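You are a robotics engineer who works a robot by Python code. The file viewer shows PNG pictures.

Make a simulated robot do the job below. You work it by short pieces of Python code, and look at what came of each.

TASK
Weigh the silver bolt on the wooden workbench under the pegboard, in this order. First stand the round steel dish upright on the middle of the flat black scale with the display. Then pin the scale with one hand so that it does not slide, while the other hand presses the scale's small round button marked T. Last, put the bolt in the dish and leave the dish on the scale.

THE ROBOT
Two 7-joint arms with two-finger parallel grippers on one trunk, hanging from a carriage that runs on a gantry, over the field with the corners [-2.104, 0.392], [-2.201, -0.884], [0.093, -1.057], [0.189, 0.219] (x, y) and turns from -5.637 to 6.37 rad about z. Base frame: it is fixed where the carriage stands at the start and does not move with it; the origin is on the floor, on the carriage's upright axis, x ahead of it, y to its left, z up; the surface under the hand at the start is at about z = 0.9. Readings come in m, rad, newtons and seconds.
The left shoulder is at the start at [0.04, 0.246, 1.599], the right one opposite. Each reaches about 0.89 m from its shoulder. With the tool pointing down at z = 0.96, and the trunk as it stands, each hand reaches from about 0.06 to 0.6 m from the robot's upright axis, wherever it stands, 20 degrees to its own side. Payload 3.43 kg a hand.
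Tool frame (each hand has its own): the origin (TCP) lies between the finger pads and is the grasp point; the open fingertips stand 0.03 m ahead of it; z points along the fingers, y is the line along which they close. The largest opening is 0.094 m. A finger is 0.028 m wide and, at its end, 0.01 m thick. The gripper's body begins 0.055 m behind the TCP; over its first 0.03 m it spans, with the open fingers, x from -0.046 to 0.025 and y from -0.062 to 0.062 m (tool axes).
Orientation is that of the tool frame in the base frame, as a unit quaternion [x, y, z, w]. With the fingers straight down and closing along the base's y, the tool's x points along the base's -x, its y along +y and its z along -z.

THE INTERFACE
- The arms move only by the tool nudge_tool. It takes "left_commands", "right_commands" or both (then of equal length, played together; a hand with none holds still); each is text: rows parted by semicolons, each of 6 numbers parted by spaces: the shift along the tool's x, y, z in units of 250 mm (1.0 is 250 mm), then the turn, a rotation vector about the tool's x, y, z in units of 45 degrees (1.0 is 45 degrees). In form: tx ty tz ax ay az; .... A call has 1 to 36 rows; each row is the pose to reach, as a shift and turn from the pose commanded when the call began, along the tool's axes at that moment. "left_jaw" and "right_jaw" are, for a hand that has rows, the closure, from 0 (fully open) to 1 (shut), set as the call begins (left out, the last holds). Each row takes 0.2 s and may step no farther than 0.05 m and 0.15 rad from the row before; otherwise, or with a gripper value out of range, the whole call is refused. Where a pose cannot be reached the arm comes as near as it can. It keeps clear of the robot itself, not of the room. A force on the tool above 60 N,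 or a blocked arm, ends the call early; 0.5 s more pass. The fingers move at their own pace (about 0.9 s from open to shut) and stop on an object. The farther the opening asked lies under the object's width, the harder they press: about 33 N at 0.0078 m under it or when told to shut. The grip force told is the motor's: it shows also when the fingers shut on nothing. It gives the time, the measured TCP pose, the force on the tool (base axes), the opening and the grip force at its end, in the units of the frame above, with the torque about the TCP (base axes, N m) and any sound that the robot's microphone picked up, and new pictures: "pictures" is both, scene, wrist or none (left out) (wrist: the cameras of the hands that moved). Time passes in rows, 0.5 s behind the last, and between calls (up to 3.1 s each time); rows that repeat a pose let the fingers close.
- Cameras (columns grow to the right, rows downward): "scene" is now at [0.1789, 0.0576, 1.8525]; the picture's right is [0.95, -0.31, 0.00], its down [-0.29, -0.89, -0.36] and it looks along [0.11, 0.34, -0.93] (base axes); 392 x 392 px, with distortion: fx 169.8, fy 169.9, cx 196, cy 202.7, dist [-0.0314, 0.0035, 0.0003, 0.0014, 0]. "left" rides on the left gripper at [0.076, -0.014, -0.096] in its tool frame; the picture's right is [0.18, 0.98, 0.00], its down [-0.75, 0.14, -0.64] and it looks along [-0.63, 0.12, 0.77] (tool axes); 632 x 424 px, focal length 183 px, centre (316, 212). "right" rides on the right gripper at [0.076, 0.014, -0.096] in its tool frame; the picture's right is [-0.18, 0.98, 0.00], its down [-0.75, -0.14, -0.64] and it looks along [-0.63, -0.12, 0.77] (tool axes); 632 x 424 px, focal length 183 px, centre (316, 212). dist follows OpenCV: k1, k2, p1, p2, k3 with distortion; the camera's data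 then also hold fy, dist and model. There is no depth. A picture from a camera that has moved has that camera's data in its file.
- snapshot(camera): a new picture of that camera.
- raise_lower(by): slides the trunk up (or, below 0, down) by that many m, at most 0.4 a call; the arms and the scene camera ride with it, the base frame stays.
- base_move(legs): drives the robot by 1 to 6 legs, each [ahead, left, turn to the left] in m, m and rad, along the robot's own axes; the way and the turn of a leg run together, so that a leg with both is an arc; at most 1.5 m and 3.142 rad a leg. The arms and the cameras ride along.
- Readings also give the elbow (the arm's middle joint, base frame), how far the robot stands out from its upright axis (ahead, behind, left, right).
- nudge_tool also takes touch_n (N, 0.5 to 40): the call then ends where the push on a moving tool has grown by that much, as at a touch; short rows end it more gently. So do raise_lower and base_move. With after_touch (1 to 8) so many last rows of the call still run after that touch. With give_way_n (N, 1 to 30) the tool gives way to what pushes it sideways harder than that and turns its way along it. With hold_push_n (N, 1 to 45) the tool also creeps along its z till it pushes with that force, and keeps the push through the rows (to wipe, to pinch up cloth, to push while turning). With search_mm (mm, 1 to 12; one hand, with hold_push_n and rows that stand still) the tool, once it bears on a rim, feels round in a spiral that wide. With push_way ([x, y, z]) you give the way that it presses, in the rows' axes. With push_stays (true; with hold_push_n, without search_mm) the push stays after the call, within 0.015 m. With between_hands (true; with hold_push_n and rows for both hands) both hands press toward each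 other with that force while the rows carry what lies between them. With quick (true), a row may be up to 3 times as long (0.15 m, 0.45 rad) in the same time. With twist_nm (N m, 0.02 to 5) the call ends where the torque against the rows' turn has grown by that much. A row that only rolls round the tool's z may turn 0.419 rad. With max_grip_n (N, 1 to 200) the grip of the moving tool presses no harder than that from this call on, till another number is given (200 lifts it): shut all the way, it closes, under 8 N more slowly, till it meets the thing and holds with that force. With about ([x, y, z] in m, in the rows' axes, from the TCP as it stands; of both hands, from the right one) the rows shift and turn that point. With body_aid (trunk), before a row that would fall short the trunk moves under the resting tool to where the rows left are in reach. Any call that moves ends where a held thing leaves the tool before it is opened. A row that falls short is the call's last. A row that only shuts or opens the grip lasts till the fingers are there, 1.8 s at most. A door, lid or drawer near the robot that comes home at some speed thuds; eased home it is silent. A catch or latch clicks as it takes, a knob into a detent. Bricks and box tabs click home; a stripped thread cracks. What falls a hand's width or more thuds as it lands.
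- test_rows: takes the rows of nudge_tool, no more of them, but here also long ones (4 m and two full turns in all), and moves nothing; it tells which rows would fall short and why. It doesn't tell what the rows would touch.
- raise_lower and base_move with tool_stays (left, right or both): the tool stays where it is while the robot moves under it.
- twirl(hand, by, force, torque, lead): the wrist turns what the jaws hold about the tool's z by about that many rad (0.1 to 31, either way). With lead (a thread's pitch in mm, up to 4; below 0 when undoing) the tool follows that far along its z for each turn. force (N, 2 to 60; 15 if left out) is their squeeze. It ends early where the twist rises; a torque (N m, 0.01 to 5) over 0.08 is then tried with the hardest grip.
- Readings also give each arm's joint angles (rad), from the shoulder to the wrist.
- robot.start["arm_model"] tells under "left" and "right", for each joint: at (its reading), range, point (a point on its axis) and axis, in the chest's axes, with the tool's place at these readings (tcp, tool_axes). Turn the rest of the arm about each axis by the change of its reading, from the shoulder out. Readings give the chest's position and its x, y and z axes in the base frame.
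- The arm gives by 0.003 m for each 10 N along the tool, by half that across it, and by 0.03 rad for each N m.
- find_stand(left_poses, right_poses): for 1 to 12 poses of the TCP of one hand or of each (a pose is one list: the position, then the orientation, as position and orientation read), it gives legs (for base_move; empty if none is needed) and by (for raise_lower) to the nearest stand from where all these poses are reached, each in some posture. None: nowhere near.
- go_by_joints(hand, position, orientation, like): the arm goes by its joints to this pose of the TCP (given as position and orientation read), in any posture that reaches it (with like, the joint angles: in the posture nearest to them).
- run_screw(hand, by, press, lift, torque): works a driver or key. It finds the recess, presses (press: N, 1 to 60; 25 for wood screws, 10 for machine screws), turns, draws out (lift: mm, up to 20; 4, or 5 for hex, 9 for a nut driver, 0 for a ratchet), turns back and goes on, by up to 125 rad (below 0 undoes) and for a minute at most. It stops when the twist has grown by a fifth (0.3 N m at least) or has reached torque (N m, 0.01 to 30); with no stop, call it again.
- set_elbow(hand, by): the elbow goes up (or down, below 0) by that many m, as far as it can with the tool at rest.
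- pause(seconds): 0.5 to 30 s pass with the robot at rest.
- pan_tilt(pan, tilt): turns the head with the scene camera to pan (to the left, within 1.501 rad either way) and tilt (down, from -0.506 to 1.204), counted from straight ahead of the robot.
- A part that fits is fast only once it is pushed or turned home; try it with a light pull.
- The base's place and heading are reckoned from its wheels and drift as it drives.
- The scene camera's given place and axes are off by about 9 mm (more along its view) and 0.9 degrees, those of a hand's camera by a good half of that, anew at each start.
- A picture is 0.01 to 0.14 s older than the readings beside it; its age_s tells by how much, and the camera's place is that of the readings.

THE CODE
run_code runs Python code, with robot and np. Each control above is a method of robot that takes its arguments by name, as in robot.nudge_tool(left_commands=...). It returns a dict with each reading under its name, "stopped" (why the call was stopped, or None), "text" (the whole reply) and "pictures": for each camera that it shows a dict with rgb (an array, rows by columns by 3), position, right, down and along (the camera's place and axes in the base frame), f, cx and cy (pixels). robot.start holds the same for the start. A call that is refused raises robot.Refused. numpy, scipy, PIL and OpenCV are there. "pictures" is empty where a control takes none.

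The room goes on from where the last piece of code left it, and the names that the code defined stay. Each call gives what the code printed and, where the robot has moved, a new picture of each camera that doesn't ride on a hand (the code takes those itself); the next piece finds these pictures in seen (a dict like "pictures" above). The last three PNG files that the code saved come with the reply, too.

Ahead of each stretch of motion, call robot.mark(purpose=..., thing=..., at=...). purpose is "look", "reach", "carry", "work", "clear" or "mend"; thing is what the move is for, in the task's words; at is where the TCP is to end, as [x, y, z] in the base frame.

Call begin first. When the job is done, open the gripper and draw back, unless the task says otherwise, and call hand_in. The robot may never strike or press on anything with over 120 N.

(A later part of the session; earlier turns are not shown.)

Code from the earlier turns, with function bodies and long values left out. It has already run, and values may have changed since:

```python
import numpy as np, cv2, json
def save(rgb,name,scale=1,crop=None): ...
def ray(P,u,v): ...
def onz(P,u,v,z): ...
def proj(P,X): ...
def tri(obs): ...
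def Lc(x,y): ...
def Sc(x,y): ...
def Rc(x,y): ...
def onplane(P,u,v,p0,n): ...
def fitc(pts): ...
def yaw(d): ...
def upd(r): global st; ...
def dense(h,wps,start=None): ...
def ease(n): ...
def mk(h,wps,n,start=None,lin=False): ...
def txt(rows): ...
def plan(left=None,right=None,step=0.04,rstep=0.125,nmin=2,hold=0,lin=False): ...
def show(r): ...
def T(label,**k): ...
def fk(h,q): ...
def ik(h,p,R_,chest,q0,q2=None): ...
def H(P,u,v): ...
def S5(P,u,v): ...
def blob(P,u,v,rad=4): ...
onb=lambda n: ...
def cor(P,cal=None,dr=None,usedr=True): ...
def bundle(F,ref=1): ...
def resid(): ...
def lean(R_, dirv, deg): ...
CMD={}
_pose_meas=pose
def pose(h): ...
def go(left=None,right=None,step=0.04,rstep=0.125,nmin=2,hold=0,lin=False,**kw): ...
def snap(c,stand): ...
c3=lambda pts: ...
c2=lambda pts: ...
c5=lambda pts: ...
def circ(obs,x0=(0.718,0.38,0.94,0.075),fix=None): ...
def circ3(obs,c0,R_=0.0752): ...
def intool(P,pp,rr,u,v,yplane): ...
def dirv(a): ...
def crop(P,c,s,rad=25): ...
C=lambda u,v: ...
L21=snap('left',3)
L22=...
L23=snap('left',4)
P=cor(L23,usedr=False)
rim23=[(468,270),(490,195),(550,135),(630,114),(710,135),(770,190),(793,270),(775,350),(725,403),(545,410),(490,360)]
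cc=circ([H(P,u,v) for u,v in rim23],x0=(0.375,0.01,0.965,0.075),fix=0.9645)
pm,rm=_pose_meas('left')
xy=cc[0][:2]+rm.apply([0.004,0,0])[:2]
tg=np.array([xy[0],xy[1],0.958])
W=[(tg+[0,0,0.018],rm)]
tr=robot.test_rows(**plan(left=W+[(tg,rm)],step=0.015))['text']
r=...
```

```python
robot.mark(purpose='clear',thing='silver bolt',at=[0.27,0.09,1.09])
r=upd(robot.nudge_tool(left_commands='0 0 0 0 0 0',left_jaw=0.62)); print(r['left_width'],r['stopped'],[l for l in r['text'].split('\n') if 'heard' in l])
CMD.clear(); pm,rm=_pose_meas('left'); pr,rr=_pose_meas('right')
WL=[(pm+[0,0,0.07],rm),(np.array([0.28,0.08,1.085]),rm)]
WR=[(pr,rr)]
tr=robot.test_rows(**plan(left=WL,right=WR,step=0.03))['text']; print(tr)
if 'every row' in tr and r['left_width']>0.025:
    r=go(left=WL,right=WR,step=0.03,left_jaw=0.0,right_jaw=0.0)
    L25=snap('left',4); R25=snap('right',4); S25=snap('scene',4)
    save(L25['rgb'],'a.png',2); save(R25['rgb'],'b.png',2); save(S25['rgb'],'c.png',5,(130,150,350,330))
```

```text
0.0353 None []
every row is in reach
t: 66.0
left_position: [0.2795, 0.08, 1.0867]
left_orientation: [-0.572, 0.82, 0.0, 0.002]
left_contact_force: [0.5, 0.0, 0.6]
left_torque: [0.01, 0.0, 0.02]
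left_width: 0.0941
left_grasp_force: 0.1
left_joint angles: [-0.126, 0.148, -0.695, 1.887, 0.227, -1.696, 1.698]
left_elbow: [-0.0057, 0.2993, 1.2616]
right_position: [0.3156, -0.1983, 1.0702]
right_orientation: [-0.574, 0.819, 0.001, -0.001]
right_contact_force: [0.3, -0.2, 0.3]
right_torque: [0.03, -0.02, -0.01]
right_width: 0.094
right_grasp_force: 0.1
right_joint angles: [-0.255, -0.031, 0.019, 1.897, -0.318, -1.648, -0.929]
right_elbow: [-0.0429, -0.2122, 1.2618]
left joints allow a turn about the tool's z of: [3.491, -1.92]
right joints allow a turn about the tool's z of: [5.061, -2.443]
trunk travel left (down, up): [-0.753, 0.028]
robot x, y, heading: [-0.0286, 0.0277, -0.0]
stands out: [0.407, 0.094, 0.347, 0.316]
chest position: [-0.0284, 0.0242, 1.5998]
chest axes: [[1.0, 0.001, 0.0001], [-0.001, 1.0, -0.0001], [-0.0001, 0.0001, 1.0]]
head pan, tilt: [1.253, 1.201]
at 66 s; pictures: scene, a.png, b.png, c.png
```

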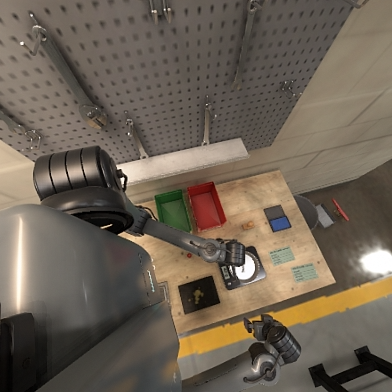

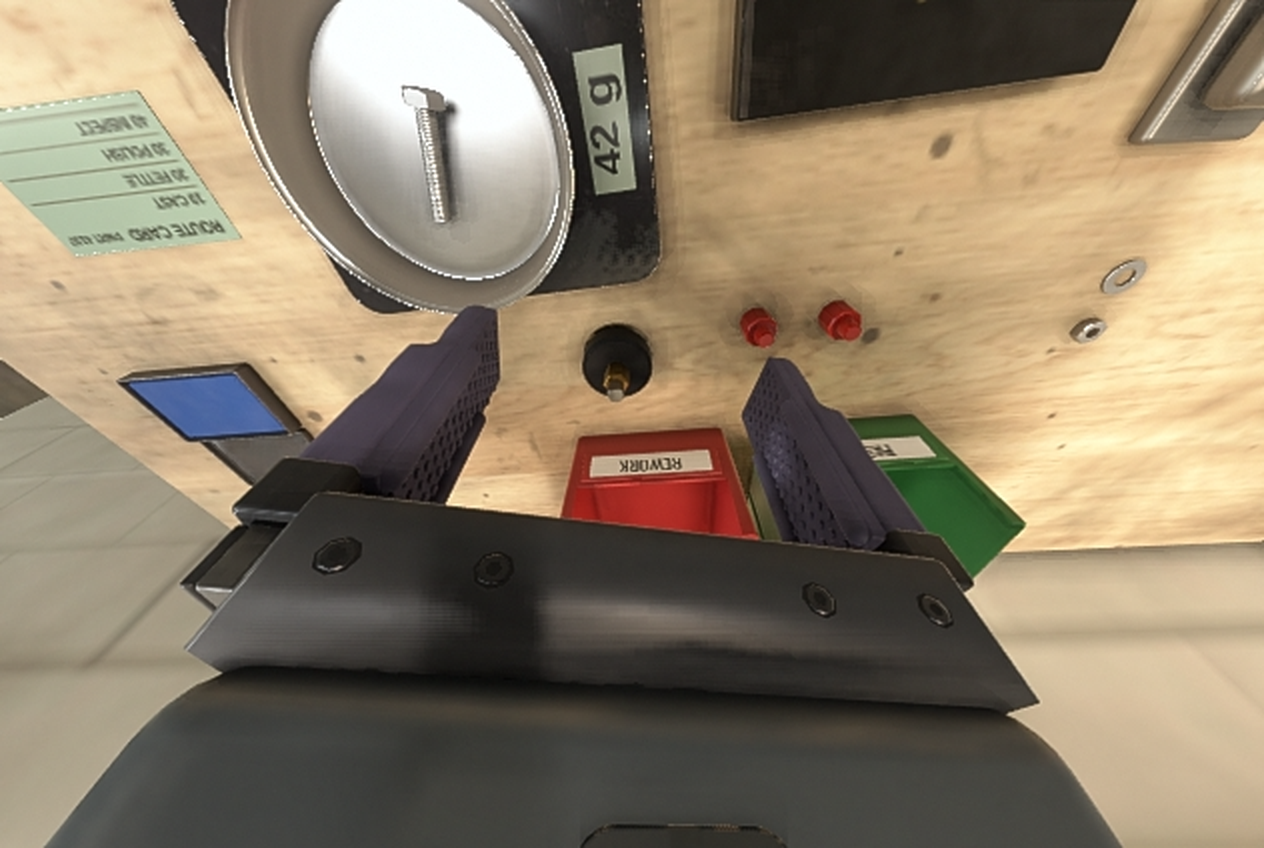

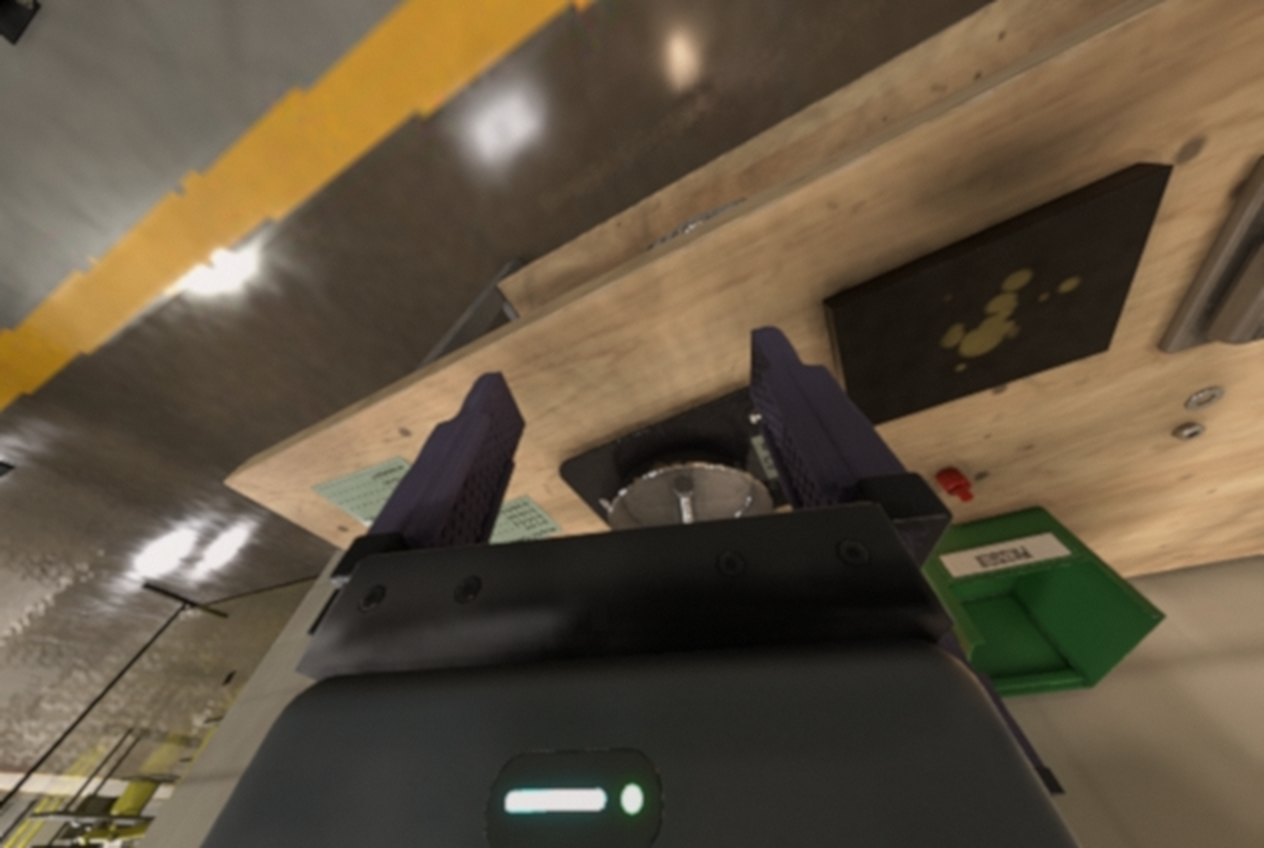

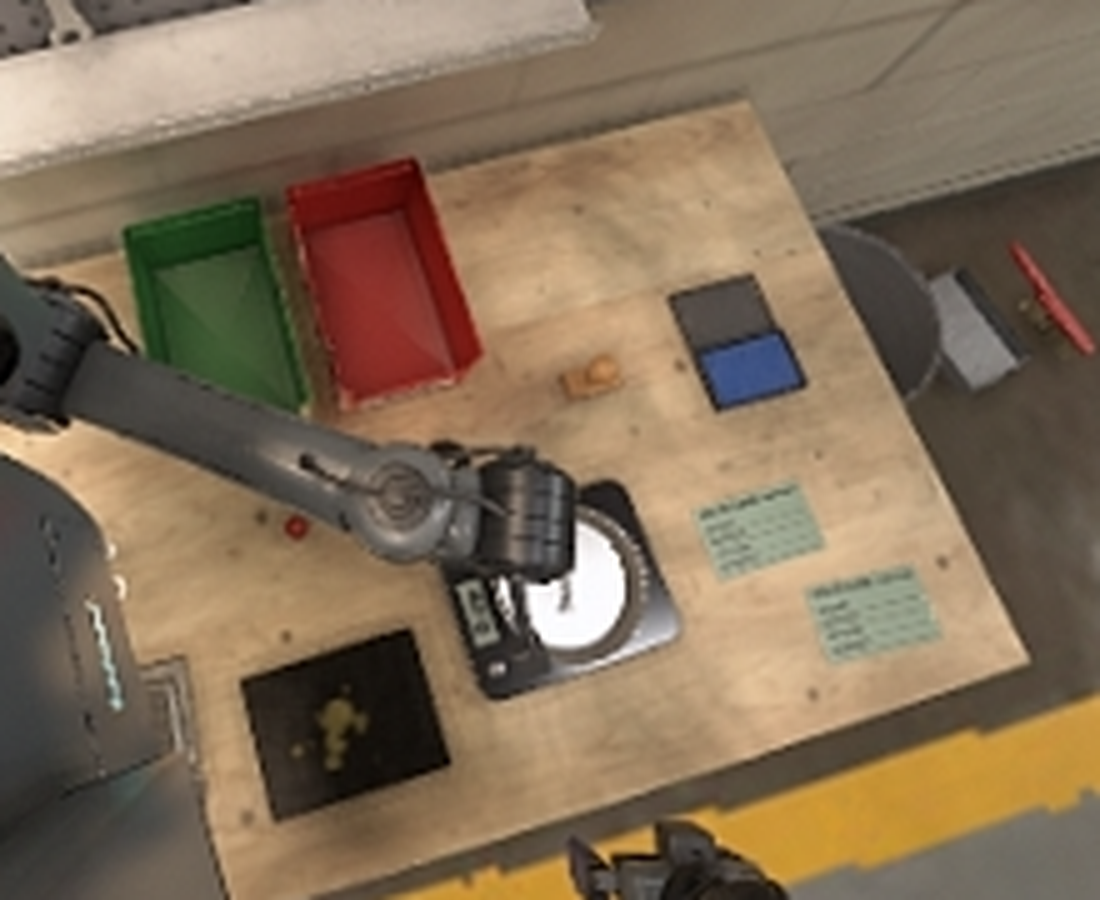

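Request:
hand_in()

```text
Handed in.
```

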